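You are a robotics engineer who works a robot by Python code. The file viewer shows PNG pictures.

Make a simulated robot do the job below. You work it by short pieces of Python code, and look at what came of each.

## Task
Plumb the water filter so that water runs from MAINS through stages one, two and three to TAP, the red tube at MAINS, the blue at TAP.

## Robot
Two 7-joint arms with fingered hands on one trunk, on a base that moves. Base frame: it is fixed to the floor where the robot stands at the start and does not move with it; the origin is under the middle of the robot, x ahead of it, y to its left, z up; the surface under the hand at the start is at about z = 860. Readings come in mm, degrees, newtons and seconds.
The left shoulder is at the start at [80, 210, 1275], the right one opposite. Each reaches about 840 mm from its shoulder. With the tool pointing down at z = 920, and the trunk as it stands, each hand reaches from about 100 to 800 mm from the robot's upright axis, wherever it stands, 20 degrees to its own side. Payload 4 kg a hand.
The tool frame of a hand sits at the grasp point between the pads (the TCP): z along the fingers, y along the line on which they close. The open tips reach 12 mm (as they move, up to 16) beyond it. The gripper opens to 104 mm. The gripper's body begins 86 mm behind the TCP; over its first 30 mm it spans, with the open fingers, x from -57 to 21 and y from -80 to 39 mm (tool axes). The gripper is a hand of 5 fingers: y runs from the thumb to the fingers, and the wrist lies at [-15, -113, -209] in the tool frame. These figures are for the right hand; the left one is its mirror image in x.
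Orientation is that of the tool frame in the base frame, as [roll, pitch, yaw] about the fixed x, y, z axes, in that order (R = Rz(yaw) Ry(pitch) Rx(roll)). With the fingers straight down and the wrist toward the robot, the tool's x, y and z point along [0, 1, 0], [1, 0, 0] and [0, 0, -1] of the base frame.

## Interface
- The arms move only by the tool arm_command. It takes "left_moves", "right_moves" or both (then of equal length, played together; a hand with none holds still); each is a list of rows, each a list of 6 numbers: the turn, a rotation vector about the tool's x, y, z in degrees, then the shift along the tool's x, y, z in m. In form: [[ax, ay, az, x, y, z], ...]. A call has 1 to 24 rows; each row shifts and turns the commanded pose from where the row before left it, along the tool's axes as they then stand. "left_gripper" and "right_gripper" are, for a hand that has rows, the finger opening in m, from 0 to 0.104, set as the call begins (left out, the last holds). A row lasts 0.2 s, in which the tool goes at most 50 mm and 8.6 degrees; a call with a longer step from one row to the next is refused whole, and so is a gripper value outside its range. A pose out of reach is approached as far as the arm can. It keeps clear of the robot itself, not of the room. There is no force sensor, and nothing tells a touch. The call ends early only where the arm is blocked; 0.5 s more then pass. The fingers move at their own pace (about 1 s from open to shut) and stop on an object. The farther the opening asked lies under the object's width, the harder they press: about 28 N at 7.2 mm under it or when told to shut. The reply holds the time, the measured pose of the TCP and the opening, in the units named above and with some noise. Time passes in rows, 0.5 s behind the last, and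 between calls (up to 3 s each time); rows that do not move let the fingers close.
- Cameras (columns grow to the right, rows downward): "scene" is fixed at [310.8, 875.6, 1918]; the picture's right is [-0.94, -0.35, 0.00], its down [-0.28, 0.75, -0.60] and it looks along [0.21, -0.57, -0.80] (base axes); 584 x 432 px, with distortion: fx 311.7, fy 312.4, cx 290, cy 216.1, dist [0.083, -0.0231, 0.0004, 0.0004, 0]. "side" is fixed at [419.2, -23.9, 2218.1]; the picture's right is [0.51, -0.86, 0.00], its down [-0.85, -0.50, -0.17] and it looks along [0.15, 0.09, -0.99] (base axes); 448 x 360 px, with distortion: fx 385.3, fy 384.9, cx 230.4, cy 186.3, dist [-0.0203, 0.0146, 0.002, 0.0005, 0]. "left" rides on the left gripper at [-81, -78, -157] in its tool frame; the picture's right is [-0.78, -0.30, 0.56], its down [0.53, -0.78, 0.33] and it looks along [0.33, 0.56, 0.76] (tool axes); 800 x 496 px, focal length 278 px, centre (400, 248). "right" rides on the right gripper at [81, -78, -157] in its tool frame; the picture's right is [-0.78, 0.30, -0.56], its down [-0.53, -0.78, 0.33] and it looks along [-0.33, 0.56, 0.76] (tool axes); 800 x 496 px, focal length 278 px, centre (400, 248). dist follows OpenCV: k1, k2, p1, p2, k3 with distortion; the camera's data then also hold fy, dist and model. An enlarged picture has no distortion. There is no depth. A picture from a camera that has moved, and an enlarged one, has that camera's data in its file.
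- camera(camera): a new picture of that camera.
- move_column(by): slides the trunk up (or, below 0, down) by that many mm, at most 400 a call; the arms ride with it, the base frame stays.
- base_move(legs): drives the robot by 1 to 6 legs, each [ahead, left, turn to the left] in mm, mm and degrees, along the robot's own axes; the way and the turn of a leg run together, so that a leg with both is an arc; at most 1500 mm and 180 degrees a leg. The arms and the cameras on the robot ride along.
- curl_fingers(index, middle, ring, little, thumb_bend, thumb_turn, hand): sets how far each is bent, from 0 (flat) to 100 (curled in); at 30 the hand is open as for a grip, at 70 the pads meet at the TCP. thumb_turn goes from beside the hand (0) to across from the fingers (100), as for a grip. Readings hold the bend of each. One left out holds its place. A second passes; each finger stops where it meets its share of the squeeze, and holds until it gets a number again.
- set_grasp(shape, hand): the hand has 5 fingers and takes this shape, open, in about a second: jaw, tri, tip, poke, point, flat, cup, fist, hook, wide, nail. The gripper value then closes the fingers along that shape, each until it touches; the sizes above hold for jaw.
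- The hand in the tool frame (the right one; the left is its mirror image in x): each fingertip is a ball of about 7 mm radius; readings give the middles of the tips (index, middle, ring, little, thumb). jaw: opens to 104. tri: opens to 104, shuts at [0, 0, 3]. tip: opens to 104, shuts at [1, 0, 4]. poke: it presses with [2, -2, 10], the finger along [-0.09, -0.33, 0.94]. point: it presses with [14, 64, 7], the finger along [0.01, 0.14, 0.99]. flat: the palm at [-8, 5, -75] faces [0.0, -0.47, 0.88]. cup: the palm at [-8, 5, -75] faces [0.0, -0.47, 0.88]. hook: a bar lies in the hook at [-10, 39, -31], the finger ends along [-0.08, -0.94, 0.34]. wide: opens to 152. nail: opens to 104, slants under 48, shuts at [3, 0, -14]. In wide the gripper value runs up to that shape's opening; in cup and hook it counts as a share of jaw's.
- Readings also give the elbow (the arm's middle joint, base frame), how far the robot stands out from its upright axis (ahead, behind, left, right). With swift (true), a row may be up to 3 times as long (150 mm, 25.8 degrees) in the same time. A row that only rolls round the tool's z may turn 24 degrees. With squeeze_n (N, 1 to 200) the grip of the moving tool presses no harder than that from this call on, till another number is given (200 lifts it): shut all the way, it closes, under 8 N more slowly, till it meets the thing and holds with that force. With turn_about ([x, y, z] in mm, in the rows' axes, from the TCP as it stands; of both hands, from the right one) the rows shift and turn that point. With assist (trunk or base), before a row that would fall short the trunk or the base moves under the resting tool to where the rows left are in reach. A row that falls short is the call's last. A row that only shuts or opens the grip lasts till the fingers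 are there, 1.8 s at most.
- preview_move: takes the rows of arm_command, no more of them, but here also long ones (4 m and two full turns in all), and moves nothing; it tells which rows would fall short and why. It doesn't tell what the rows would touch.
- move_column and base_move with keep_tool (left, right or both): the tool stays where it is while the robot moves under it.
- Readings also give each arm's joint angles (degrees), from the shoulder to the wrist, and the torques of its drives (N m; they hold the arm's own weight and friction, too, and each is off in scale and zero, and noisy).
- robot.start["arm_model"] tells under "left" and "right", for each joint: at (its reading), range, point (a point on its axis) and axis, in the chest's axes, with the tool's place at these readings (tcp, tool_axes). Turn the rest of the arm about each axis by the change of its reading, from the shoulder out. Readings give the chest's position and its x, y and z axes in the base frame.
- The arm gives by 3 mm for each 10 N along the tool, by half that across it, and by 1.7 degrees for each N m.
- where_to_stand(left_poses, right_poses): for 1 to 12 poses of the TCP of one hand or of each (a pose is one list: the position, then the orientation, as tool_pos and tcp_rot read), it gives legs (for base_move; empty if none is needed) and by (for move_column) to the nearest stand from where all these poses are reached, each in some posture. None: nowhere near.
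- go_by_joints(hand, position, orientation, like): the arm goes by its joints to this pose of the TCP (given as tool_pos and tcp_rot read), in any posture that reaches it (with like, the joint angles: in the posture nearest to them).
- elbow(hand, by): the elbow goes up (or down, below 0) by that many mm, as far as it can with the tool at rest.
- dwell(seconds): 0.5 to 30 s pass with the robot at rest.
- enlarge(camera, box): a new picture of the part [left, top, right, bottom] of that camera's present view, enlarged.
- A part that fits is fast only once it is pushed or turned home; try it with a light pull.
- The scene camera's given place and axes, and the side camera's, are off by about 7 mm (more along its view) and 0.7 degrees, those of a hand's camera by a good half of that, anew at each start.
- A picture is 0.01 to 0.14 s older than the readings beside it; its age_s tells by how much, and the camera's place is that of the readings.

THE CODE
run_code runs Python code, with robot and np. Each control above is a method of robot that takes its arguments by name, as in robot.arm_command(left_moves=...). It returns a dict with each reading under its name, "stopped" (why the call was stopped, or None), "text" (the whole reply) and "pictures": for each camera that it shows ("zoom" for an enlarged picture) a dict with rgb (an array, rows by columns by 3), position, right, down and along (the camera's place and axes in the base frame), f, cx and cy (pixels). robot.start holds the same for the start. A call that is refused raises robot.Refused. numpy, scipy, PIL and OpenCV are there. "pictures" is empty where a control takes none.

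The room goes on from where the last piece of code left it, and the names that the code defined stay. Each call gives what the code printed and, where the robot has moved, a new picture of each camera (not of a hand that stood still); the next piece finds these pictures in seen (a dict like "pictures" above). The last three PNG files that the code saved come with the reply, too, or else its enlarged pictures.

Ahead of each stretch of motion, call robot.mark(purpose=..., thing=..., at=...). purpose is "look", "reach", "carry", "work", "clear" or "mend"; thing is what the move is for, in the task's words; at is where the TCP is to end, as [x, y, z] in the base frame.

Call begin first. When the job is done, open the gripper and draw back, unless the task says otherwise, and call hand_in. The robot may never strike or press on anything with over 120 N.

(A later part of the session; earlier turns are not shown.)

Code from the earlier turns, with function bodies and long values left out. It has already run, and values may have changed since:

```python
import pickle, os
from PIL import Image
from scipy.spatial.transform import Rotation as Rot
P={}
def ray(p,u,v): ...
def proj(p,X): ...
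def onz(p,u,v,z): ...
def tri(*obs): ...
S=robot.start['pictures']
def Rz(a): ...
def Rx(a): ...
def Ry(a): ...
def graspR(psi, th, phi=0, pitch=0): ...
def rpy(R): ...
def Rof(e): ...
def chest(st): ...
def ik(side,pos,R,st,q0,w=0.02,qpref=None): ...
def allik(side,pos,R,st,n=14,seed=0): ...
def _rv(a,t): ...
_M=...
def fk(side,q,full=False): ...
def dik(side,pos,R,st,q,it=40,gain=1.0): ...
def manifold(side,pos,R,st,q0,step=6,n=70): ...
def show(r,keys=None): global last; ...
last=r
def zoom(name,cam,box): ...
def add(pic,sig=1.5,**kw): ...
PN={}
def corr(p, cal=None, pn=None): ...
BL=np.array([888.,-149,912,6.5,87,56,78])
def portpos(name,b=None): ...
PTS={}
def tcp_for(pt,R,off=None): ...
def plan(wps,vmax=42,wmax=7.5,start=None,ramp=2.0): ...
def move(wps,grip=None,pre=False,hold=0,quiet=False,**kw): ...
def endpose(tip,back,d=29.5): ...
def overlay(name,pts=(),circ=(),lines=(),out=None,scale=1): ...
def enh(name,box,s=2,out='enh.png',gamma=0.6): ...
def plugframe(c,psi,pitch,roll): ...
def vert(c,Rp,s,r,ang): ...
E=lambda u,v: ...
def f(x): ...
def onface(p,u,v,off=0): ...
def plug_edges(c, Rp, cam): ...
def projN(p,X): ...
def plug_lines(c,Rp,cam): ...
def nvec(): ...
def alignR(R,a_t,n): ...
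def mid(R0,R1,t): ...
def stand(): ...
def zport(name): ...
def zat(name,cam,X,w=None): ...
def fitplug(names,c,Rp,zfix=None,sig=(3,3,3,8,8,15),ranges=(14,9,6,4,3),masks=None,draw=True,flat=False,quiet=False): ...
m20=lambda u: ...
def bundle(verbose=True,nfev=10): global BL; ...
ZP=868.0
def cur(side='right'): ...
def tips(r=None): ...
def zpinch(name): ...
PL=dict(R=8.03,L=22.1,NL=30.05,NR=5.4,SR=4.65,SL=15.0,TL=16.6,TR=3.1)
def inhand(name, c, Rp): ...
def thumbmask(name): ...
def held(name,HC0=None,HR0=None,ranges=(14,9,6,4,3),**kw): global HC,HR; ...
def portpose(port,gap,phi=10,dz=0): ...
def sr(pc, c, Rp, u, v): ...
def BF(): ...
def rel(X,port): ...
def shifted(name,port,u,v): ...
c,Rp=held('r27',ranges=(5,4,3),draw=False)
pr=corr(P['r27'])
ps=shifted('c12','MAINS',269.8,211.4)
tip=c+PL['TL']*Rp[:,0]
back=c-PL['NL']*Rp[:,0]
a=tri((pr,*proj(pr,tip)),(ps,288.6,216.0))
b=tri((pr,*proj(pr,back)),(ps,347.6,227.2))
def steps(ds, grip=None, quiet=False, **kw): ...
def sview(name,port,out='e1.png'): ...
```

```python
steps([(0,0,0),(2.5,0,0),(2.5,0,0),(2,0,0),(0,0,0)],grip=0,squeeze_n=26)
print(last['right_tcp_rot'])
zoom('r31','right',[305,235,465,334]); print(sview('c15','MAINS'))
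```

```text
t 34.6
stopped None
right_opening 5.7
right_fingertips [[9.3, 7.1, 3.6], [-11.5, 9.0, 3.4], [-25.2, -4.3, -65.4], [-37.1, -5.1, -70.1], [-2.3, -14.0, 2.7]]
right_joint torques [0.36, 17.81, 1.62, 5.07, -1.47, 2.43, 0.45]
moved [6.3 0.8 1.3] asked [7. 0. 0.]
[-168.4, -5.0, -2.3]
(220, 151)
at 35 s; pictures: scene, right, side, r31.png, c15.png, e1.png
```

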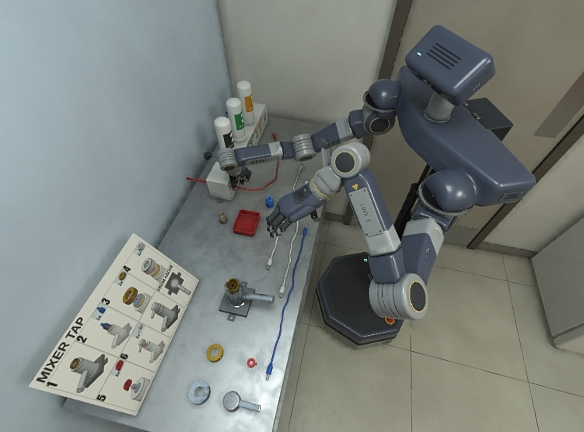

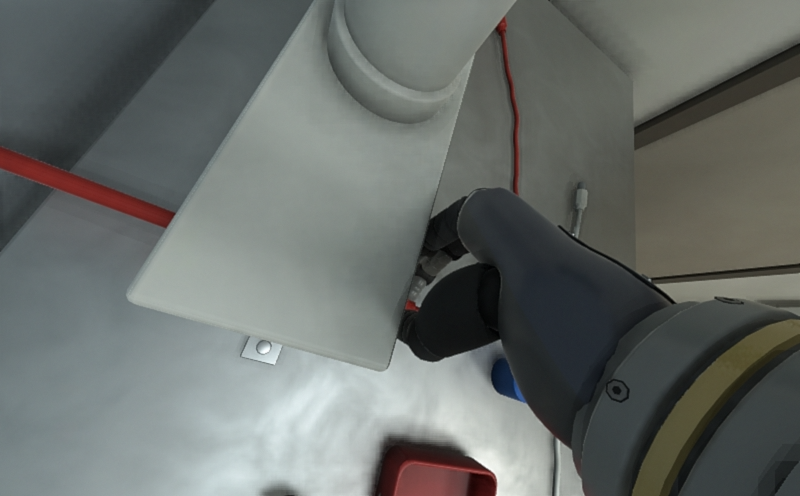

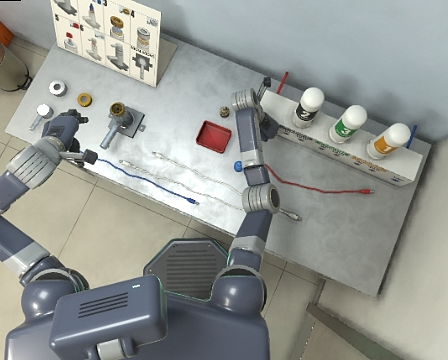

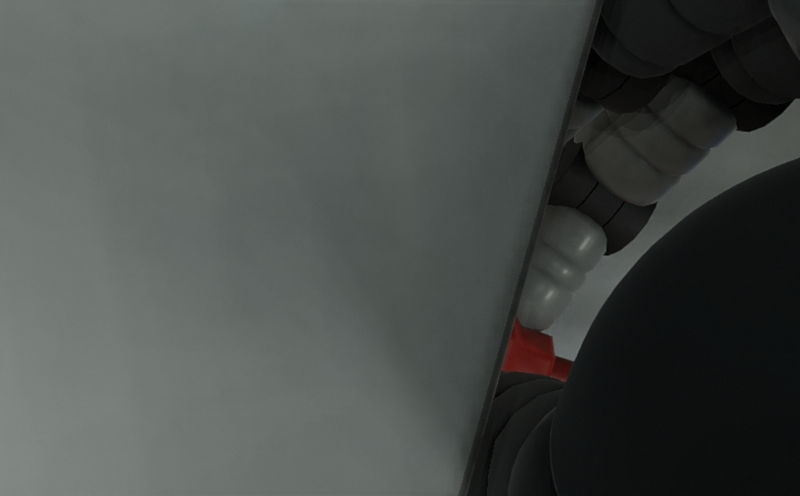

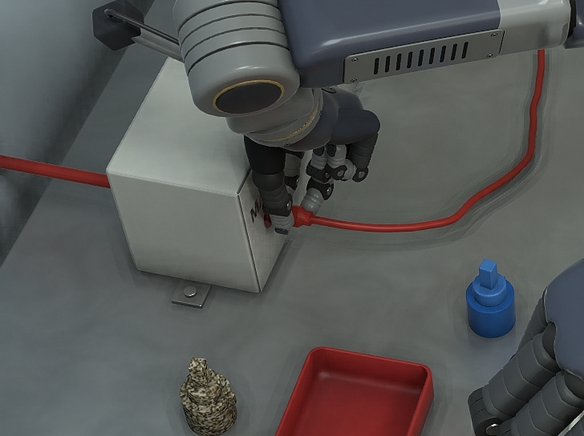

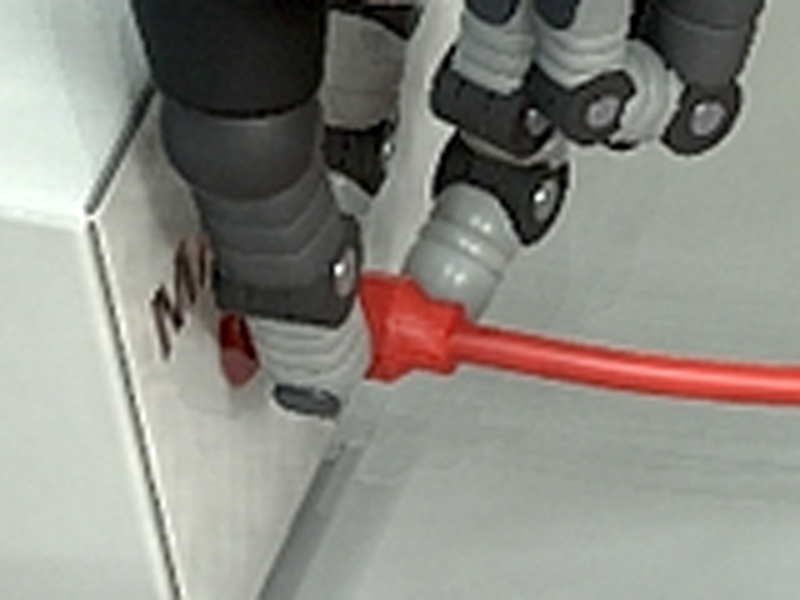

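```python
steps([(2.5,0,0),(2,0,0),(0,0,0)])
print(last['right_tcp_rot'])
zoom('r32','right',[305,235,465,334]); print(sview('c16','MAINS'))
```

```text
t 35.7
stopped None
right_opening 6.4
right_fingertips [[8.5, 7.9, 4.6], [-12.8, 9.0, 2.7], [-25.2, -4.3, -65.4], [-37.1, -5.1, -70.1], [-3.2, -15.0, 2.0]]
right_joint torques [1.07, 20.24, 1.47, 6.06, -2.34, 3.57, 0.53]
moved [-0.  -0.4 -0.8] asked [4.5 0.  0. ]
[-168.3, -4.7, -2.5]
(220, 151)
at 36 s; pictures: scene, side, r32.png, c16.png, e1.png
```

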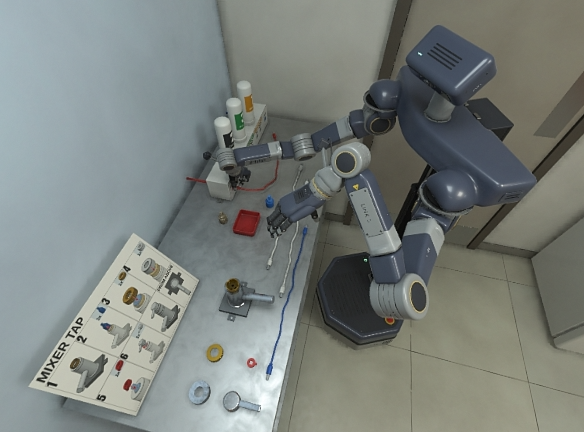

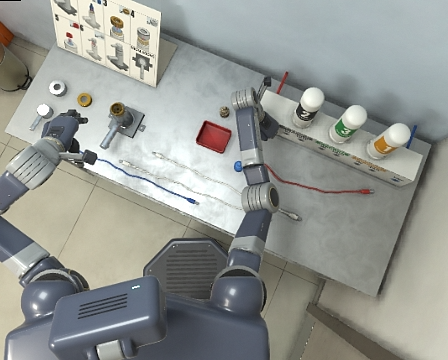

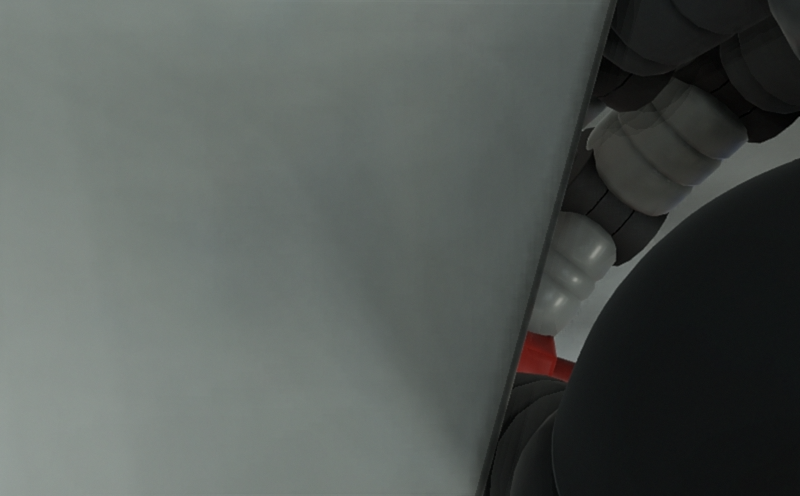

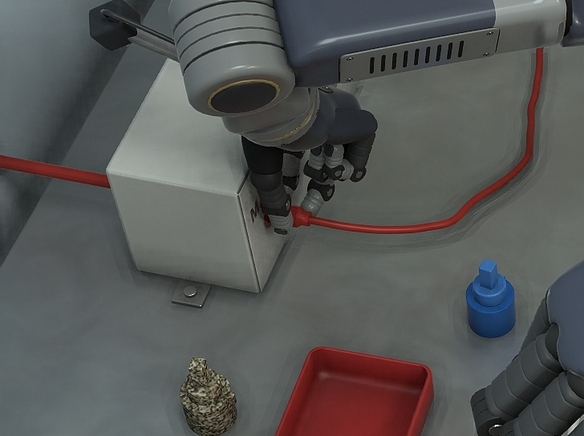

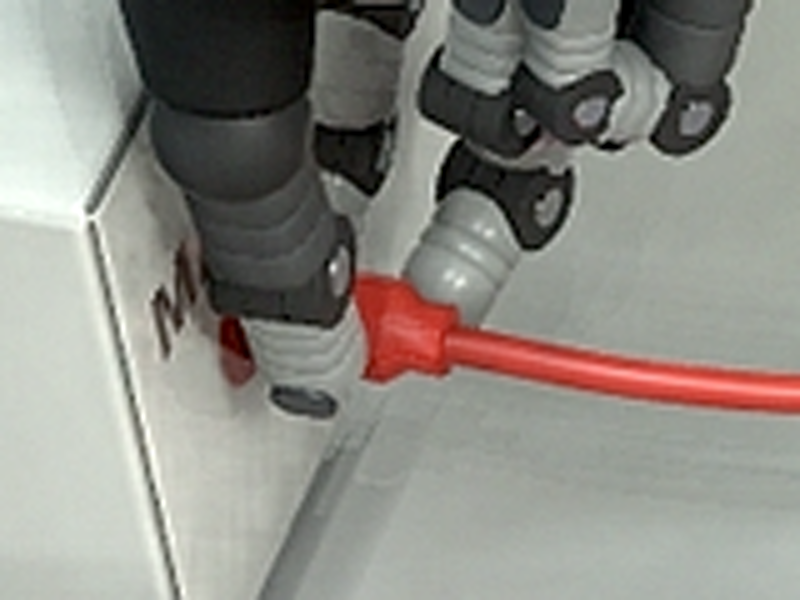

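```python
steps([(-6,0,0),(-6,0,0),(-4,0,0),(-2.5,0,0)])
print(sview('c17','MAINS')); zoom('s5','side',[250,140,400,235]);
```

```text
t 36.7
stopped None
right_opening 5.3
right_fingertips [[11.7, 7.0, 3.9], [-13.7, 6.7, 3.3], [-25.2, -4.3, -65.4], [-37.1, -5.1, -70.1], [-1.0, -16.4, 3.6]]
right_joint torques [-0.21, 11.3, 1.26, 3.8, 0.22, -1.05, -0.02]
moved [-3.1  0.3  0.2] asked [-18.5   0.    0. ]
(220, 151)
at 37 s; pictures: scene, left, side, c17.png, e1.png, s5.png
```

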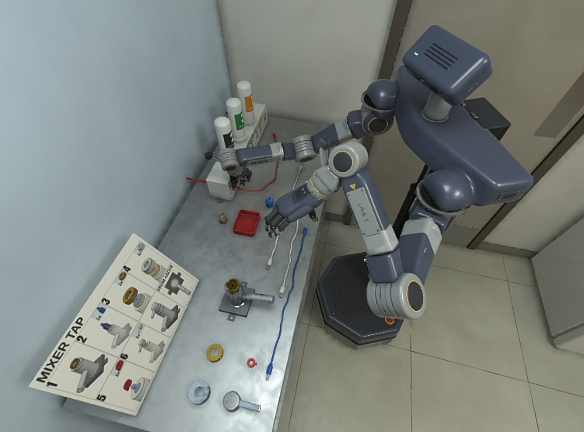

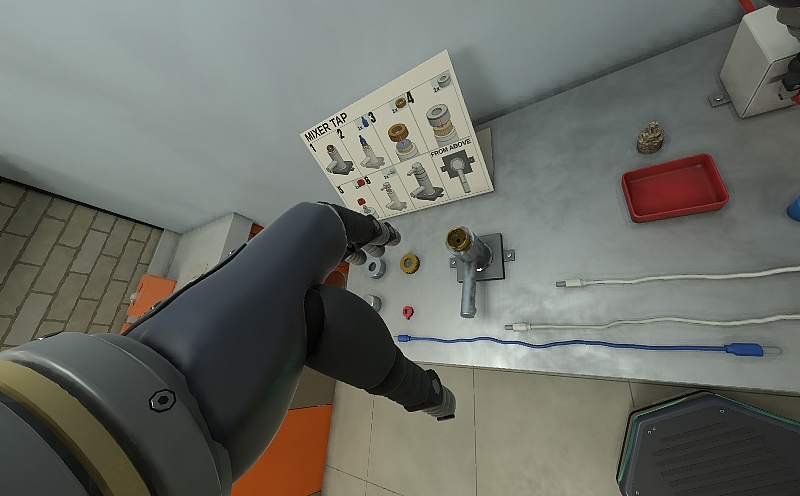

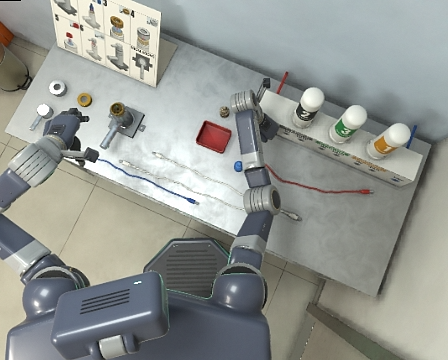

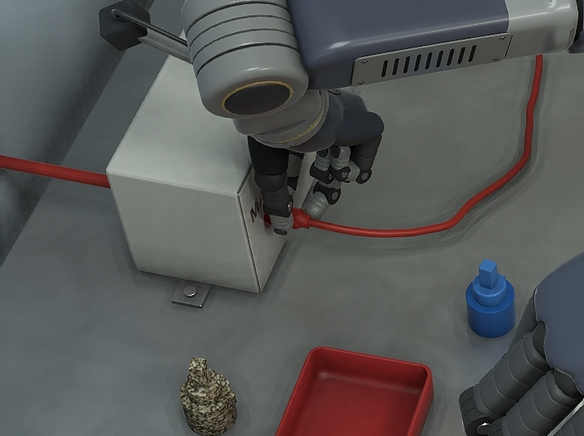

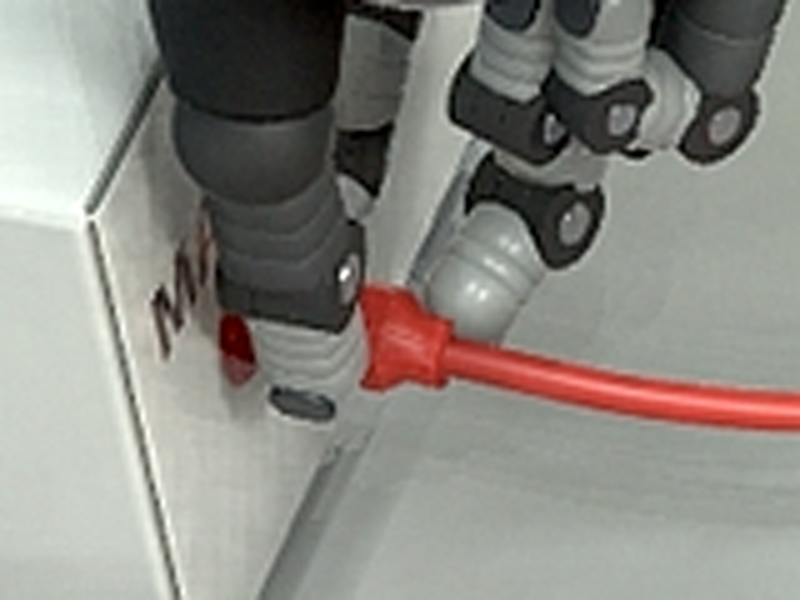

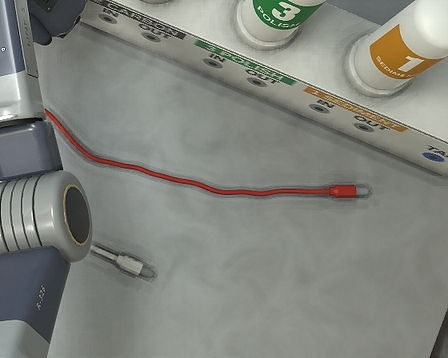

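```python
ps=corr(P['s5']); t=onz(ps,371,191,ZP); b=onz(ps,329,191,ZP); print('red R',t,b,endpose(t,b,31),rel(endpose(t,b,31)[0],'1OUT'))
# canister geometry from the close picture
pc=corr(P['r27']); print([rel(x,'2IN') for x in (PTS['ctl'],PTS['L2tl'],PTS['L2tr'])])
pc=corr(P['c7'])
for nm,(u1,u2,v),pa in (('can2',(2,88,135),('2IN','2OUT')),):
    o,d1=ray(pc,u1,v); o,d2=ray(pc,u2,v); print('ang',np.degrees(np.arccos(d1@d2)))
for nm,px in (('2',((323,38),(313,96),(222,122))),('3',((387,88),(355,114),(233,103)))):
    X=tri((corr(dict(S['right'],cam='right',t=0.0,tcp=(np.array(robot.start['right_tool_pos']),None))),*px[0]),(corr(dict(S['side'],cam='side',t=0)),*px[1]),(corr(dict(S['scene'],cam='scene',t=0)),*px[2])); print(nm,rel(X[0],nm+'IN'),X[1],np.linalg.norm(X[0]-o))
st=stand(); print(st[0])
def tryik(tag,p,R,seeds,st=None):
    for sd in seeds:
        q,e,el,m=dik('right',p,R,st or stand(),sd); print(tag,q.round(0),'err',round(e,1),'el',el.round(0),'margin',round(m))
SP=[40,80,-135,72,-66,86,49]; SPI=[30,79,-115,54,-123,88,-11]; SM=[20,40,-30,60,0,-90,110]; SL=[20,10,-20,80,10,-50,30]
for p,psi in (((760,-320,871),-78),((730,-320,871),-85),((642,-160,871),-84),((581,-70,871),-81),((497,178,871),-84)): tryik(str(p),p,graspR(psi,7,-3),[SP])
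for port,phi in (('1IN',14),('1OUT',-3),('1OUT',37),('2IN',14),('2OUT',-3),('3IN',14),('3OUT',-3),('TAP',10)):
    p,R=portpose(port,-29,phi); tryik(port,p,R,[SPI,SM])
```

```text
red R [ 866.69 -364.85  868.  ] [ 840.9  -321.48  868.  ] (array([ 850.85, -338.21,  868.  ]), np.float64(-59.25829036946865)) [-67.24 -18.   -41.92]
[array([  1.62, 124.46,  57.39]), array([ 0.04, 31.93, 55.53]), array([  0.18, -88.18,  55.28])]
ang 2.401121367614391
2 [ 48.07 -21.74 250.3 ] [2.3, 3.4, 2.8] 1325.3565586964696
3 [ 48.92 -20.29 250.54] [3.0, 1.4, 3.6] 1424.6569252620322
[ 173.6   45.2 1273.7]
(760, -320, 871) [  59.   73. -111.   20.  -94.  103.  -15.] err 0.0 el [ 599. -240. 1193.] margin 12
(730, -320, 871) [  66.   76. -117.   31.  -86.  103.   -5.] err 0.0 el [ 582. -271. 1207.] margin 12
(642, -160, 871) [  68.   81. -122.   73.  -74.   94.   31.] err 0.0 el [ 580. -282. 1235.] margin 21
(581, -70, 871) [  61.   78. -121.   86.  -74.   90.   49.] err 0.0 el [ 599. -252. 1221.] margin 25
(497, 178, 871) [  20.   70. -107.   71.  -65.   83.   75.] err 0.0 el [ 631.  -49. 1178.] margin 32
1IN [  65.   80. -102.   43. -113.   75.  -70.] err 0.0 el [ 586. -271. 1224.] margin 40
1IN [ 49.  55. -13.  43. -11. -89.  84.] err 0.0 el [ 574. -164. 1086.] margin 26
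1OUT [  63.   79. -109.   41. -125.   74.  -63.] err 0.0 el [ 595. -260. 1224.] margin 38
1OUT [ 49.  54. -16.  41. -26. -82.  89.] err 0.0 el [ 568. -163. 1080.] margin 33
1OUT [  52.   78.  -88.    2.  -89.   76. -118.] err 124.5 el [ 619. -211. 1212.] margin 0
1OUT [ 56.  85. -12.   2.  13. -69.  66.] err 152.1 el [ 618. -218. 1225.] margin 0
2IN [  38.   81. -105.   50. -107.   86.  -39.] err 0.0 el [ 643. -145. 1234.] margin 29
2IN [  18.   51.  -10.   50.  -16. -103.  110.] err 0.0 el [ 566.  -43. 1070.] margin 12
2OUT [  35.   81. -113.   46. -114.   92.  -38.] err 0.0 el [ 646. -125. 1233.] margin 23
2OUT [  13.   50.    0.   46.  -41. -100.  106.] err 0.0 el [ 554.  -20. 1065.] margin 15
3IN [  56.   81. -104.   53. -112.   81.  -51.] err 0.0 el [ 614. -229. 1232.] margin 34
3IN [ 34.  49. -12.  53. -15. -98.  96.] err 0.0 el [ 564. -105. 1063.] margin 17
3OUT [  52.   81. -112.   50. -121.   85.  -47.] err 0.0 el [ 622. -213. 1233.] margin 30
3OUT [ 32.  48.  -9.  50. -34. -93.  96.] err 0.0 el [ 558.  -95. 1056.] margin 22
TAP [  59.   77.  -97.    8. -111.   64.  -98.] err 0.0 el [ 601. -245. 1211.] margin 6
TAP [ 57.  73. -18.   7.  -7. -66.  78.] err 0.0 el [ 603. -216. 1170.] margin 5
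at 37 s; pictures: none, as the robot has not moved
```

```python
def move(wps,grip=None,pre=False,hold=0,lead=0,quiet=False,**kw):
    pk={k:kw.pop(k) for k in ('vmax','wmax','ramp','start') if k in kw}
    rows,poses=plan(wps,**pk); rows=[[0]*6]*lead+rows+[[0]*6]*hold
    assert len(rows)<=24,len(rows)
    if pre:
        print(len(rows),'rows;',robot.preview_move(right_moves=rows)['text'].split('\n')[0]); return poses
    if grip is not None: kw['right_gripper']=grip/1000
    r=robot.arm_command(right_moves=rows,**kw)
    show(r,['t','stopped'] if quiet else None)
    p,R=cur(); print('rows',len(rows),'err',p-wps[-1][0],np.degrees(Rot.from_matrix(R@wps[-1][1].T).as_rotvec()))
    return r
CANS=[(portpos(a+'IN')+portpos(a+'OUT'))/2+nvec()*48.5 for a in '231']
HAND=[((86,-86,-168),23),((55,-86,-165),12),((-15,-113,-209),56),((-15,-80,-165),44),((-15,-50,-125),40),((-15,0,-90),36),((5,-40,-75),19),((8,30,-80),14),((9,30,-40),11),((-43,30,-80),14),((-40,25,-45),12),((-25,30,-40),12)]
def clear(p,R):
    out=(1e9,None)
    for k,(c,r) in enumerate(HAND):
        X=p+R@np.array(c,float)
        for C in CANS:
            d=np.hypot(np.linalg.norm((X-C)[:2]),max(0,X[2]-1140))-28-r; out=min(out,(round(d,1),('can',k)))
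        b=BF().T@(X-BL[:3]); e=np.maximum(0,[max(-b[0],b[0]-100),abs(b[1])-290,b[2]-58]); out=min(out,(round(np.linalg.norm(e)-r,1),('block',k)))
        out=min(out,(round(X[1]-(-565+(X[0]-535)*.118)-r,1),('wall',k)))
    return out
def checkpath(poses): print('clearance',[clear(*x)[0] for x in poses],min(clear(*x) for x in poses))
gR,psiR=endpose(t,b,31)
Rs=graspR(BL[3],25,18); MID=np.array([-9,22,4.])
m0=gR+BF()@np.array([67-44,4,0]); m0[2]=868.7
ps0=m0-Rs@MID
p0,R0=cur(); n=nvec()
wp=[(p0-n*22+[0,0,14],R0),(p0-n*68+[0,-15,50],mid(R0,Rs,.35)),(ps0-n*40+[0,110,75],Rs),(ps0+[-4,8,48],Rs),(ps0,Rs)]
checkpath(move(wp,pre=True,lead=1,vmax=45))
```

```text
15 rows; every row is in reach
clearance [np.float64(5.5), np.float64(14.9), np.float64(43.0), np.float64(82.2), np.float64(78.8), np.float64(59.1), np.float64(54.6), np.float64(67.6), np.float64(64.0), np.float64(58.0), np.float64(59.7), np.float64(48.4), np.float64(30.9), np.float64(28.5), np.float64(28.3)] (np.float64(5.5), ('block', 8))
at 37 s; pictures: scene, side
```

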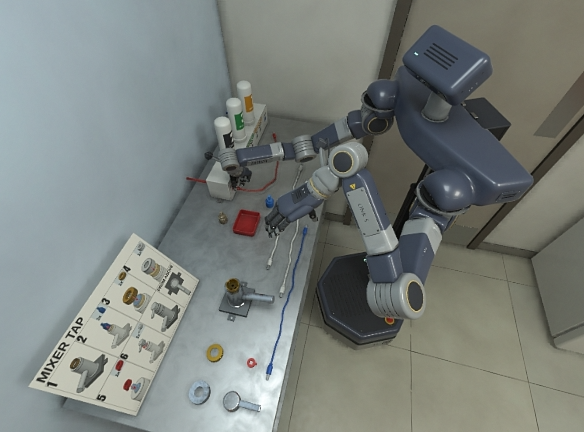

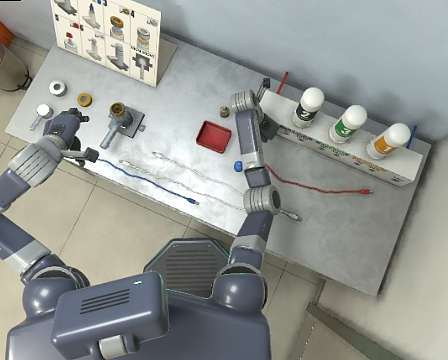

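```python
wp=[(p0-n*22+[0,0,14],R0),(p0-n*68+[0,-15,50],mid(R0,Rs,.35)),(ps0-n*40+[0,110,75],Rs),(ps0+[-4,12,48],Rs),(ps0+[0,0,24],Rs)]
robot.mark(purpose="reach",thing="red tube's free end",at=[float(x) for x in ps0])
r=move(wp,grip=30,lead=2,vmax=42); print([rel(x,'1OUT') for x in tips()])
zoom('r33','right',[290,200,490,324]); sview('c18','MAINS')
```

```text
t 42.3
stopped None
right_tool_pos [874.3, -313.5, 909.3]
right_tcp_rot [-160.5, -23.3, -1.4]
right_opening 31.1
right_joint angles [89.0, 57.7, -74.1, 66.2, 33.2, -69.6, 103.6]
right_elbow [466.2, -312.9, 1110.1]
rows 16 err [-3.13 -1.24  2.74] [-0.19  0.4  -0.08]
[array([-31.64, -16.01,  -7.51]), array([-47.3 , -14.96, -15.17]), array([-86.25,  -1.96,  39.21]), array([-99.53,  -1.11,  40.94]), array([-38.94,  26.29,   3.79])]
at 42 s; pictures: scene, right, side, r33.png, c18.png, e1.png
```

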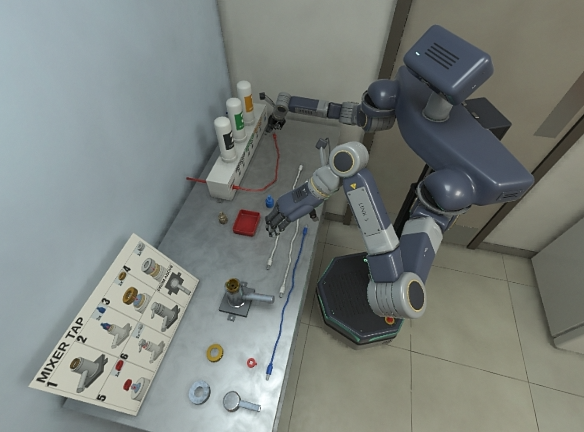

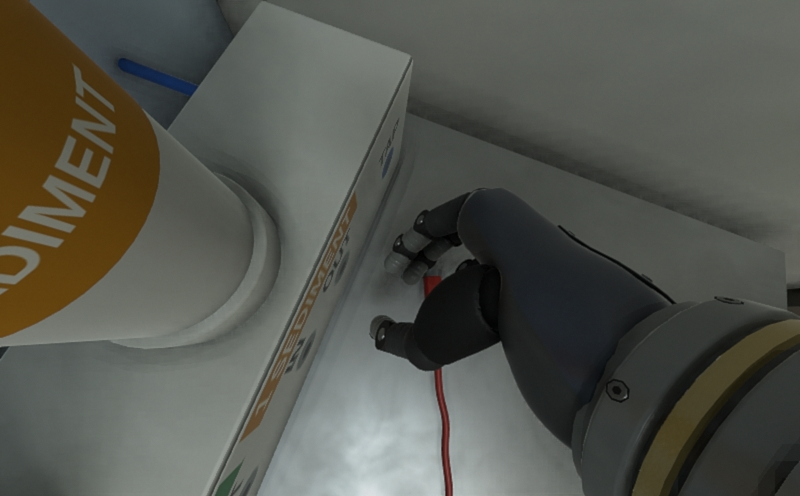

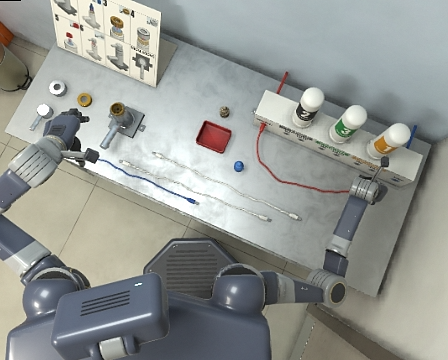

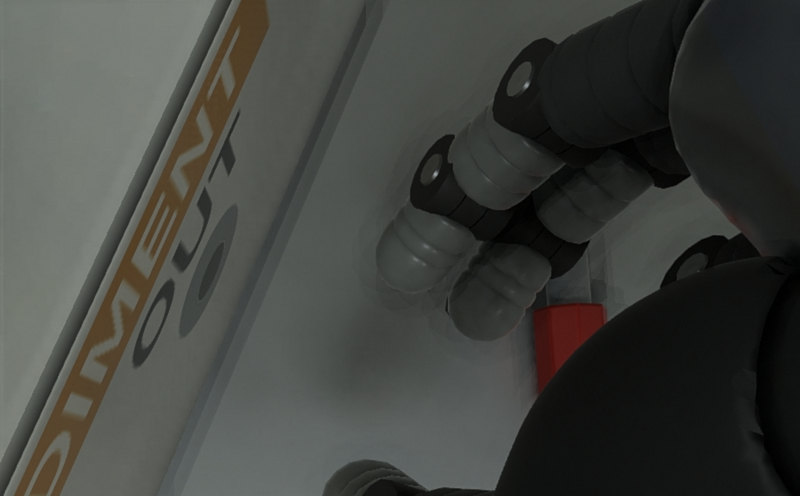

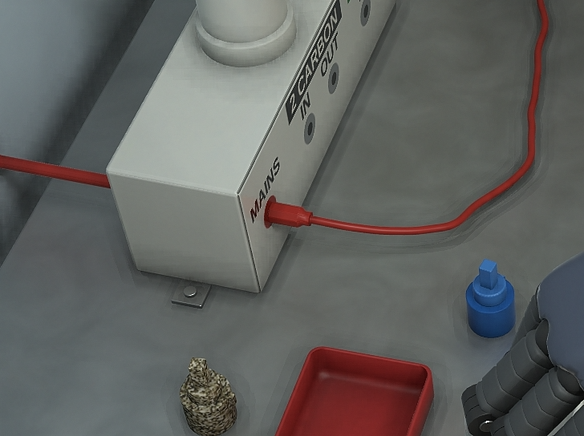

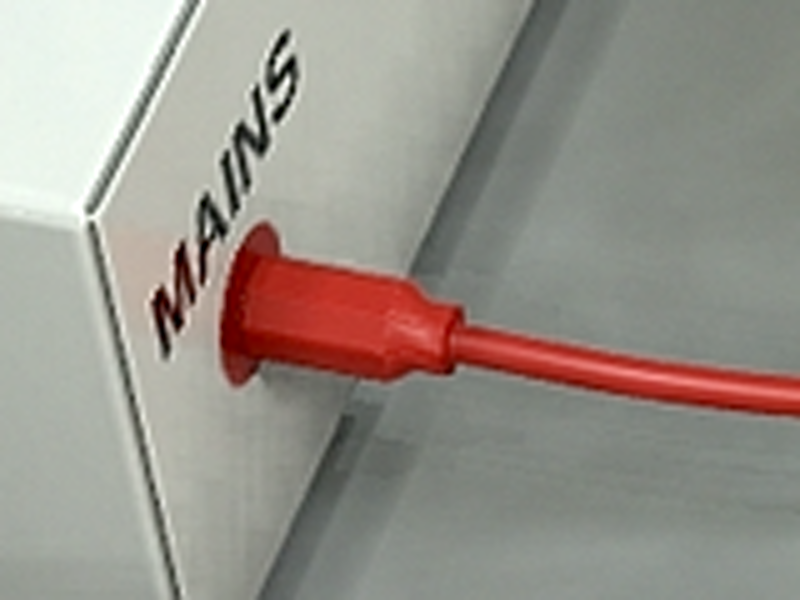

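```python
add('r33',3,_1OUT=(210,272)); 
pc=corr(P['r33']); print('plug front',rel(onz(pc,569,306,ZP),'1OUT'))
p0,R0=cur(); dz=868.4-tips()[1][2]; a=p0+nvec()*3+[0,0,dz]
e=a+np.array([-135,-4,0])
wp=[(a+[0,0,6],R0),(a+[-3,0,0],R0),(a+[-20,-1,0],R0),(e,R0),(e+[6,0,14],R0),(e+[8,10,70],R0)]
robot.mark(purpose="work",thing="red tube's free end, drawn out from the block",at=[float(x) for x in e])
r=move(wp,vmax=18,ramp=1.5)
zoom('s6','side',[250,140,400,235]);
```

```text
plug front [-63.98 -26.22 -41.92]
t 46.1
stopped None
right_tool_pos [749.8, -306.9, 953.7]
right_tcp_rot [-160.4, -23.7, -1.1]
right_opening 31.1
right_joint angles [89.6, 25.5, -34.2, 99.3, 6.0, -92.3, 74.0]
right_elbow [399.0, -197.7, 997.0]
rows 15 err [-0.48  0.25  0.75] [ 0.08 -0.4   0.34]
at 46 s; pictures: scene, right, side, s6.png
```

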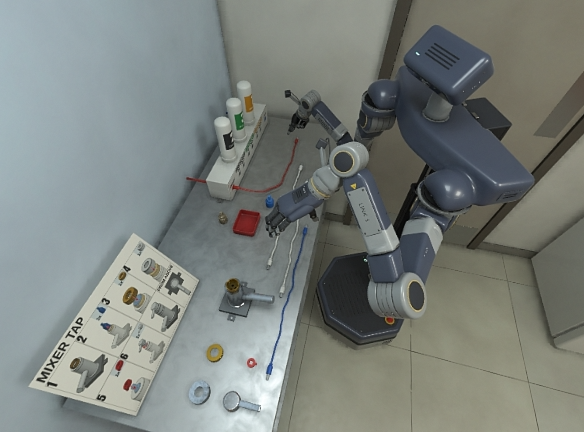

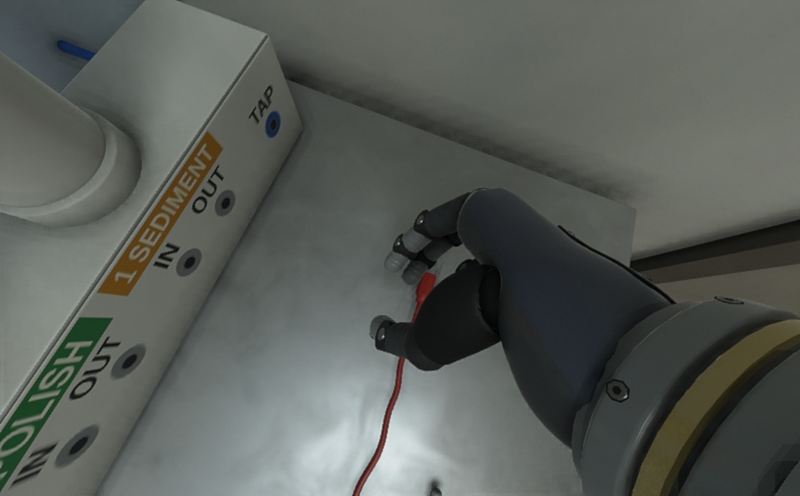

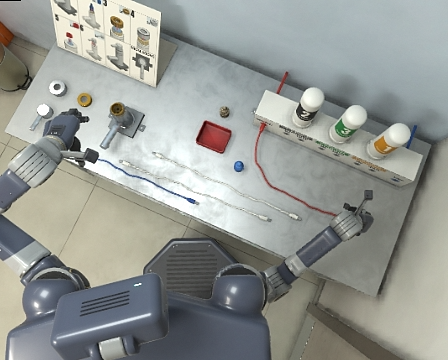

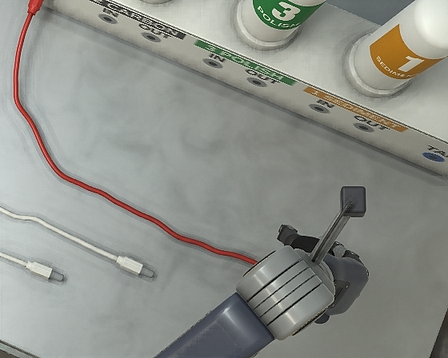

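```python
zoom('r34','right',[85,100,355,300]); zoom('r35','right',[0,270,330,496]); zoom('r36','right',[360,240,493,323]);
```

```text
at 46 s; pictures: r34.png, r35.png, r36.png
```

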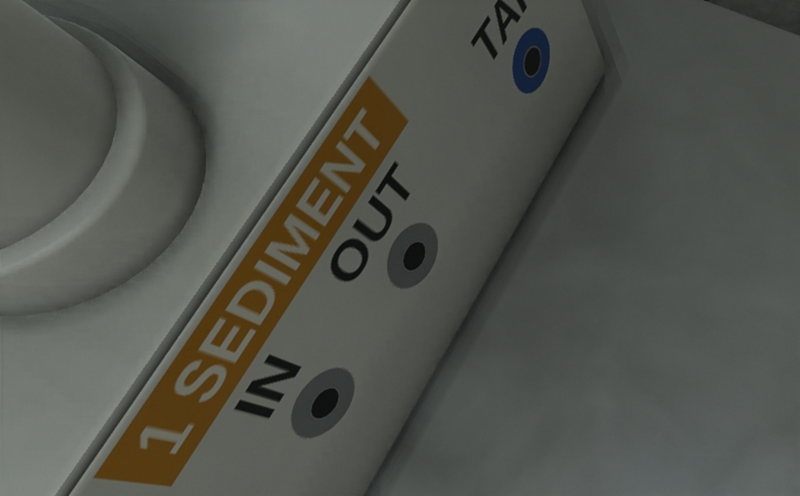

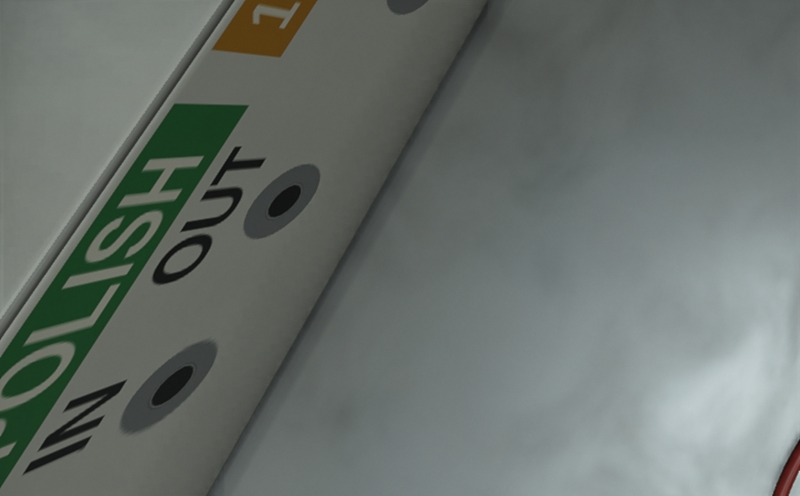

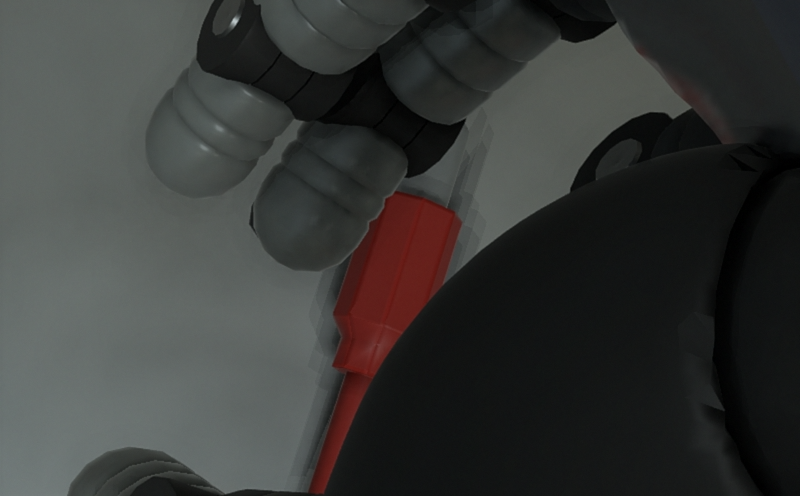

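```python
add('r34',1.5,TAP=(532,61),_1OUT=(413,256),_1IN=(324,403),L1tr=(371,76),L1br=(408,121),L1tl=(94,478),L1bl=(172,486))
add('r35',1.5,_3OUT=(284,201),_3IN=(172,386),L1tl=(213,50),L1bl=(280,57),L3tr=(175,103),L3br=(249,106))
bundle(); print(PN[('right',last['t'])])
CANS=[(portpos(a+'IN')+portpos(a+'OUT'))/2+nvec()*48.5 for a in '231']
print([ (n,PTS[n]) for n in ('rL2f','w1Rt','w2Rt')])
ZT=BL[2]-50; ZP=ZT+7.7
pc=corr(P['r36']); f_=onz(pc,420,210,ZP); b_=onz(pc,362,372,ZP); psi=endpose(f_,b_)[1]
c,Rp=plugframe(f_,psi,0,10); cR,RR=fitplug('r36',c,Rp,zfix=ZP,flat=True,sig=(3,3,3,8,8,30),masks=lambda u:(u[:,0]+u[:,1]*.75>655)&(u[:,1]>240)|((u[:,0]<395)&(u[:,1]<265)),draw=False)
psi=np.degrees(np.arctan2(RR[1,0],RR[0,0])); g=cR-15*RR[:,0]; print(g,psi)
def both(p,R,st=None):
    st=st or stand(); q,e,el,m=dik('right',p,R,st,SP,gain=0); q[2]=179; rg=_M['right'][5]
    for q,el,e in manifold('right',p,R,st,q,step=22,n=34):
        for qq in (q,np.r_[q[:4],(q[4]+360)%360-180,-q[5],(q[6]+360)%360-180]):
            m=np.minimum(qq-rg[:,0],rg[:,1]-qq).min()
            if m>2 and e<.01 and qq[3]>0: print('   ',qq.round(0),el.round(0),round(m))
for p,ps_ in ((g,psi),((642,-160,871),-84),((581,-70,871),-81),((497,178,871),-84)):
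    print(p); both(p,graspR(ps_,7,-3))
```

```text
block [ 896.76 -150.98  909.78    6.87   87.1    55.85   78.97] sd [0.49 0.45 0.89 0.09 0.27 0.23 0.29]
right [ 1.55  2.94  2.01 -0.14  0.   -0.42] sd [0.47 0.5  0.87 0.09 0.09 0.09]
rms 0.5075469480981765 []
[ 0.43  0.16  0.15 -0.03 -0.02  0.05]
[('rL2f', array([729.39, 149.35, 867.07])), ('w1Rt', array([ 644.4 , -190.  ,  867.82])), ('w2Rt', array([ 586.35, -100.45,  867.3 ]))]
['r36'] front [ 728.98 -349.87  867.48] yaw/pitch/roll [-82.05  -0.    -0.17] inl 75 / 128 sd [0.09 0.1  0.1  0.44 0.2  1.4 ]
[ 726.91 -335.01  867.48] -82.0540780674547
[ 726.91 -335.01  867.48]
    [ 43.  81. 143.  30.  15.  87. -28.] [ 643. -137. 1241.] 4
    [ 40.  78. 129.  30.  31.  89. -32.] [ 643. -117. 1223.] 18
    [  40.   78.  129.   30. -149.  -89.  148.] [ 643. -117. 1223.] 15
    [ 38.  74. 114.  30.  46.  92. -35.] [ 639. -103. 1200.] 23
    [  38.   74.  114.   30. -134.  -92.  145.] [ 639. -103. 1200.] 23
    [ 36.  70.  99.  30.  61.  95. -38.] [ 632.  -95. 1176.] 20
    [  36.   70.   99.   30. -119.  -95.  142.] [ 632.  -95. 1176.] 20
    [ 36.  66.  84.  30.  76.  99. -39.] [ 622.  -93. 1151.] 16
    [  36.   66.   84.   30. -104.  -99.  141.] [ 622.  -93. 1151.] 16
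    [ 37.  62.  69.  30.  91. 103. -40.] [ 611.  -98. 1128.] 12
    [  37.   62.   69.   30.  -89. -103.  140.] [ 611.  -98. 1128.] 12
    [ 39.  59.  53.  30. 105. 106. -39.] [ 599. -109. 1109.] 9
    [  39.   59.   53.   30.  -75. -106.  141.] [ 599. -109. 1109.] 9
    [ 42.  56.  38.  30. 119. 110. -38.] [ 587. -125. 1094.] 5
    [  42.   56.   38.   30.  -61. -110.  142.] [ 587. -125. 1094.] 5
    [ 46.  55.  22.  30. 134. 113. -35.] [ 576. -143. 1084.] 2
    [  46.   55.   22.   30.  -46. -113.  145.] [ 576. -143. 1084.] 2
    [  69.   66.  -84.   30. -122.  111.  -11.] [ 555. -272. 1151.] 4
    [  69.   66.  -84.   30.   58. -111.  169.] [ 555. -272. 1151.] 3
    [  69.   70.  -99.   30. -107.  107.   -9.] [ 564. -278. 1175.] 8
    [  67.   74. -113.   30.  -92.  103.   -9.] [ 574. -276. 1199.] 12
    [  65.   78. -128.   30.  -77.   99.   -9.] [ 587. -268. 1222.] 16
    [  62.   81. -143.   30.  -61.   95.  -11.] [ 600. -254. 1240.] 4
    [  62.   81. -143.   30.  119.  -95.  169.] [ 600. -254. 1240.] 3
    [ 43.  81. 144.  30.  15.  87. -28.] [ 643. -138. 1241.] 3
    [ 40.  78. 129.  30.  30.  89. -32.] [ 643. -118. 1223.] 18
    [  40.   78.  129.   30. -150.  -89.  148.] [ 643. -118. 1223.] 14
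    [ 38.  74. 114.  30.  45.  91. -35.] [ 639. -103. 1201.] 24
    [  38.   74.  114.   30. -135.  -91.  145.] [ 639. -103. 1201.] 24
    [ 36.  71. 100.  30.  60.  95. -38.] [ 632.  -95. 1177.] 20
    [  36.   71.  100.   30. -120.  -95.  142.] [ 632.  -95. 1177.] 20
    [ 36.  66.  85.  30.  75.  99. -39.] [ 623.  -93. 1152.] 16
    [  36.   66.   85.   30. -105.  -99.  141.] [ 623.  -93. 1152.] 16
    [ 37.  63.  69.  30.  90. 102. -40.] [ 611.  -98. 1129.] 13
    [  37.   63.   69.   30.  -90. -102.  140.] [ 611.  -98. 1129.] 13
(642, -160, 871)
    [  8.  90. 138.  72.  38.  74. -26.] [ 615.   43. 1287.] 9
    [   8.   90.  138.   72. -142.  -74.  154.] [ 615.   43. 1287.] 9
    [  2.  83. 126.  72.  52.  80. -33.] [ 598.   72. 1249.] 21
    [   2.   83.  126.   72. -128.  -80.  147.] [ 598.   72. 1249.] 21
    [ -3.  75. 114.  72.  65.  88. -38.] [ 577.   89. 1205.] 27
    [  -3.   75.  114.   72. -115.  -88.  142.] [ 577.   89. 1205.] 27
    [ -6.  66. 102.  72.  78.  97. -41.] [ 553.   93. 1157.] 18
    [  -6.   66.  102.   72. -102.  -97.  139.] [ 553.   93. 1157.] 18
    [ -7.  57.  90.  72.  90. 106. -42.] [ 530.   82. 1110.] 9
    [  -7.   57.   90.   72.  -90. -106.  138.] [ 530.   82. 1110.] 9
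    [  74.   65. -101.   72.  -97.  111.   33.] [ 538. -291. 1151.] 4
    [  74.   65. -101.   72.   83. -111. -147.] [ 538. -291. 1151.] 4
    [  71.   74. -113.   72.  -84.  102.   33.] [ 561. -291. 1199.] 13
    [  71.   74. -113.   72.   96. -102. -147.] [ 561. -291. 1199.] 13
    [  67.   82. -125.   72.  -71.   92.   31.] [ 584. -276. 1245.] 22
    [  67.   82. -125.   72.  109.  -92. -149.] [ 584. -276. 1245.] 22
    [  61.   89. -137.   72.  -58.   84.   27.] [ 605. -249. 1285.] 10
    [  61.   89. -137.   72.  122.  -84. -153.] [ 605. -249. 1285.] 10
(581, -70, 871)
    [-12.  91. 138.  86.  49.  71. -25.] [ 552.  126. 1296.] 9
    [ -12.   91.  138.   86. -131.  -71.  155.] [ 552.  126. 1296.] 9
    [-19.  84. 128.  86.  61.  80. -31.] [ 522.  151. 1254.] 19
    [ -19.   84.  128.   86. -119.  -80.  149.] [ 522.  151. 1254.] 19
    [-25.  75. 117.  86.  73.  90. -35.] [ 491.  162. 1205.] 25
    [ -25.   75.  117.   86. -107.  -90.  145.] [ 491.  162. 1205.] 25
    [-30.  65. 107.  86.  85. 100. -37.] [ 461.  157. 1152.] 15
    [ -30.   65.  107.   86.  -95. -100.  143.] [ 461.  157. 1152.] 15
    [-32.  54.  97.  86.  96. 111. -37.] [ 437.  136. 1101.] 4
    [ -32.   54.   97.   86.  -84. -111.  143.] [ 437.  136. 1101.] 4
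    [  69.   59. -101.   86.  -96.  110.   51.] [ 543. -264. 1121.] 5
    [  69.   59. -101.   86.   84. -110. -129.] [ 543. -264. 1121.] 5
    [  65.   69. -111.   86.  -84.  100.   51.] [ 574. -265. 1174.] 15
    [  65.   69. -111.   86.   96. -100. -129.] [ 574. -265. 1174.] 15
    [  60.   79. -122.   86.  -73.   89.   48.] [ 600. -249. 1226.] 25
    [  60.   79. -122.   86.  107.  -89. -132.] [ 600. -249. 1226.] 25
    [  54.   87. -132.   86.  -61.   79.   44.] [ 621. -219. 1273.] 15
    [  54.   87. -132.   86.  119.  -79. -136.] [ 621. -219. 1273.] 15
    [  47.   94. -143.   86.  -48.   71.   38.] [ 633. -180. 1311.] 4
    [  47.   94. -143.   86.  132.  -71. -142.] [ 633. -180. 1311.] 4
(497, 178, 871)
    [   8.   89. -136.   70.  -30.   67.   60.] [ 628.   16. 1281.] 11
    [   8.   89. -136.   70.  150.  -67. -120.] [ 628.   16. 1281.] 11
    [-43.  90. 139.  70.  68.  85.  10.] [ 413.  200. 1290.] 8
    [ -43.   90.  139.   70. -112.  -85. -170.] [ 413.  200. 1290.] 2
    [-49.  84. 127.  70.  81.  94.   8.] [ 378.  205. 1252.] 20
    [-54.  76. 115.  70.  94. 103.   7.] [ 351.  200. 1208.] 12
    [-57.  67. 103.  70. 107. 112.   9.] [ 333.  186. 1162.] 3
    [  17.   42.  -64.   70. -106.  111.   77.] [ 541.  -59. 1046.] 4
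    [  17.   42.  -64.   70.   74. -111. -103.] [ 541.  -59. 1046.] 4
    [ 20.  50. -78.  70. -94. 103.  78.] [ 574.  -66. 1077.] 12
    [  20.   50.  -78.   70.   86. -103. -102.] [ 574.  -66. 1077.] 12
    [ 21.  59. -91.  70. -82.  95.  78.] [ 603.  -66. 1118.] 20
    [  21.   59.  -91.   70.   98.  -95. -102.] [ 603.  -66. 1118.] 20
    [  20.   68. -103.   70.  -69.   86.   76.] [ 625.  -55. 1163.] 29
    [  20.   68. -103.   70.  111.  -86. -104.] [ 625.  -55. 1163.] 29
    [  17.   76. -115.   70.  -56.   78.   72.] [ 636.  -35. 1209.] 32
    [  17.   76. -115.   70.  124.  -78. -108.] [ 636.  -35. 1209.] 32
    [  13.   83. -127.   70.  -42.   71.   66.] [ 635.   -8. 1251.] 20
    [  13.   83. -127.   70.  138.  -71. -114.] [ 635.   -8. 1251.] 20
    [   7.   90. -138.   70.  -28.   67.   59.] [ 625.   22. 1286.] 9
    [   7.   90. -138.   70.  152.  -67. -121.] [ 625.   22. 1286.] 9
at 46 s; pictures: none, as the robot has not moved
```

```python
def jpath(q0,q1,n=14,st=None):
    c,C=st or stand(); out=[]
    for t in np.linspace(0,1,n):
        q=np.array(q0)*(1-t)+np.array(q1)*t; a,b,pts,_=fk('right',q,True); out.append((C@a+c,C@b,C@pts[3]+c))
    return out
def checkj(q1,q0=None):
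    for p,R,el in jpath(last['right_joint angles'] if q0 is None else q0,q1): print('  tcp',p.round(0),'el',el.round(0),clear(p,R))
TH=7; R=graspR(psi,TH,-3); pt=tcp_for(g,R); pt[2]=ZT+10.6
hov=pt+[0,0,55]
q,e,el,m=dik('right',hov,R,stand(),[38,74,114,30,-134,-92,145]); print(q,e,m); checkj(q)
print(clear(pt,R))
move([(hov,R)],pre=True);
```

```text
[  31.69   75.29   95.43   39.96 -118.22  -98.27  135.16] 2.5786505881408765e-11 16.725596867310898
  tcp [ 747. -306.  952.] el [ 399. -195.  995.] (np.float64(159.6), ('can', 0))
  tcp [ 740. -381.  971.] el [ 420. -203. 1003.] (np.float64(106.3), ('wall', 7))
  tcp [ 724. -444.  990.] el [ 442. -207. 1012.] (np.float64(59.6), ('wall', 7))
  tcp [ 703. -492. 1007.] el [ 465. -209. 1022.] (np.float64(21.7), ('wall', 8))
  tcp [ 679. -526. 1016.] el [ 488. -207. 1033.] (np.float64(-1.6), ('wall', 8))
  tcp [ 658. -545. 1017.] el [ 512. -203. 1046.] (np.float64(-11.8), ('wall', 8))
  tcp [ 640. -552. 1011.] el [ 535. -195. 1061.] (np.float64(-10.6), ('wall', 8))
  tcp [ 630. -546.  998.] el [ 557. -184. 1077.] (np.float64(-16.7), ('wall', 0))
  tcp [ 628. -529.  982.] el [ 577. -170. 1095.] (np.float64(-17.3), ('wall', 0))
  tcp [ 635. -504.  965.] el [ 595. -154. 1114.] (np.float64(-9.0), ('wall', 0))
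  tcp [ 649. -470.  949.] el [ 610. -135. 1134.] (np.float64(8.4), ('wall', 0))
  tcp [ 670. -430.  936.] el [ 623. -115. 1155.] (np.float64(35.7), ('wall', 0))
  tcp [ 696. -385.  928.] el [ 632.  -94. 1177.] (np.float64(73.3), ('wall', 0))
  tcp [ 727. -335.  925.] el [ 638.  -72. 1199.] (np.float64(33.2), ('can', 2))
(np.float64(33.2), ('can', 2))
15 rows; every row is in reach
at 46 s; pictures: scene, side
```

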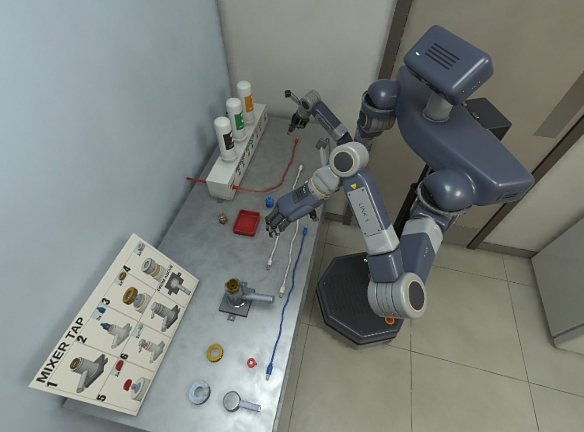

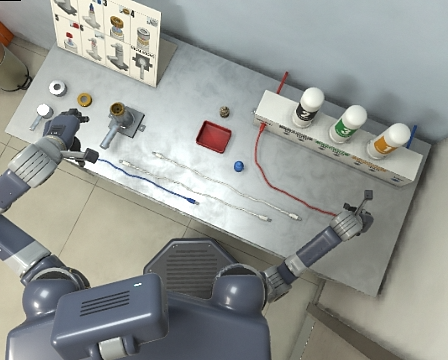

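```python
poses=move([(hov,R),(pt,R)],pre=True); checkpath(poses)
robot.mark(purpose="reach",thing="red tube's free end",at=[float(x) for x in pt])
r=move([(hov+[0,0,-10],R)],grip=30)
def zhover(name): return zoom(name,'right',[310,250,470,349])
zhover('r37');
```

```text
16 rows; every row is in reach
clearance [np.float64(156.9), np.float64(154.9), np.float64(148.9), np.float64(140.9), np.float64(133.0), np.float64(125.5), np.float64(118.8), np.float64(113.2), np.float64(109.1), np.float64(106.6), np.float64(97.7), np.float64(78.6), np.float64(60.2), np.float64(43.0), np.float64(33.2), np.float64(33.2), np.float64(33.2)] (np.float64(33.2), ('can', 2))
t 49.5
stopped None
right_tool_pos [727.8, -333.6, 914.2]
right_tcp_rot [176.7, -7.0, -82.1]
right_opening 31.1
right_joint angles [39.5, 57.8, 40.7, 38.8, -65.8, -115.3, 135.7]
right_elbow [593.9, -112.3, 1101.5]
rows 15 err [ 0.79  1.03 -1.18] [-0.05  0.27 -0.45]
at 50 s; pictures: scene, right, side, r37.png
```

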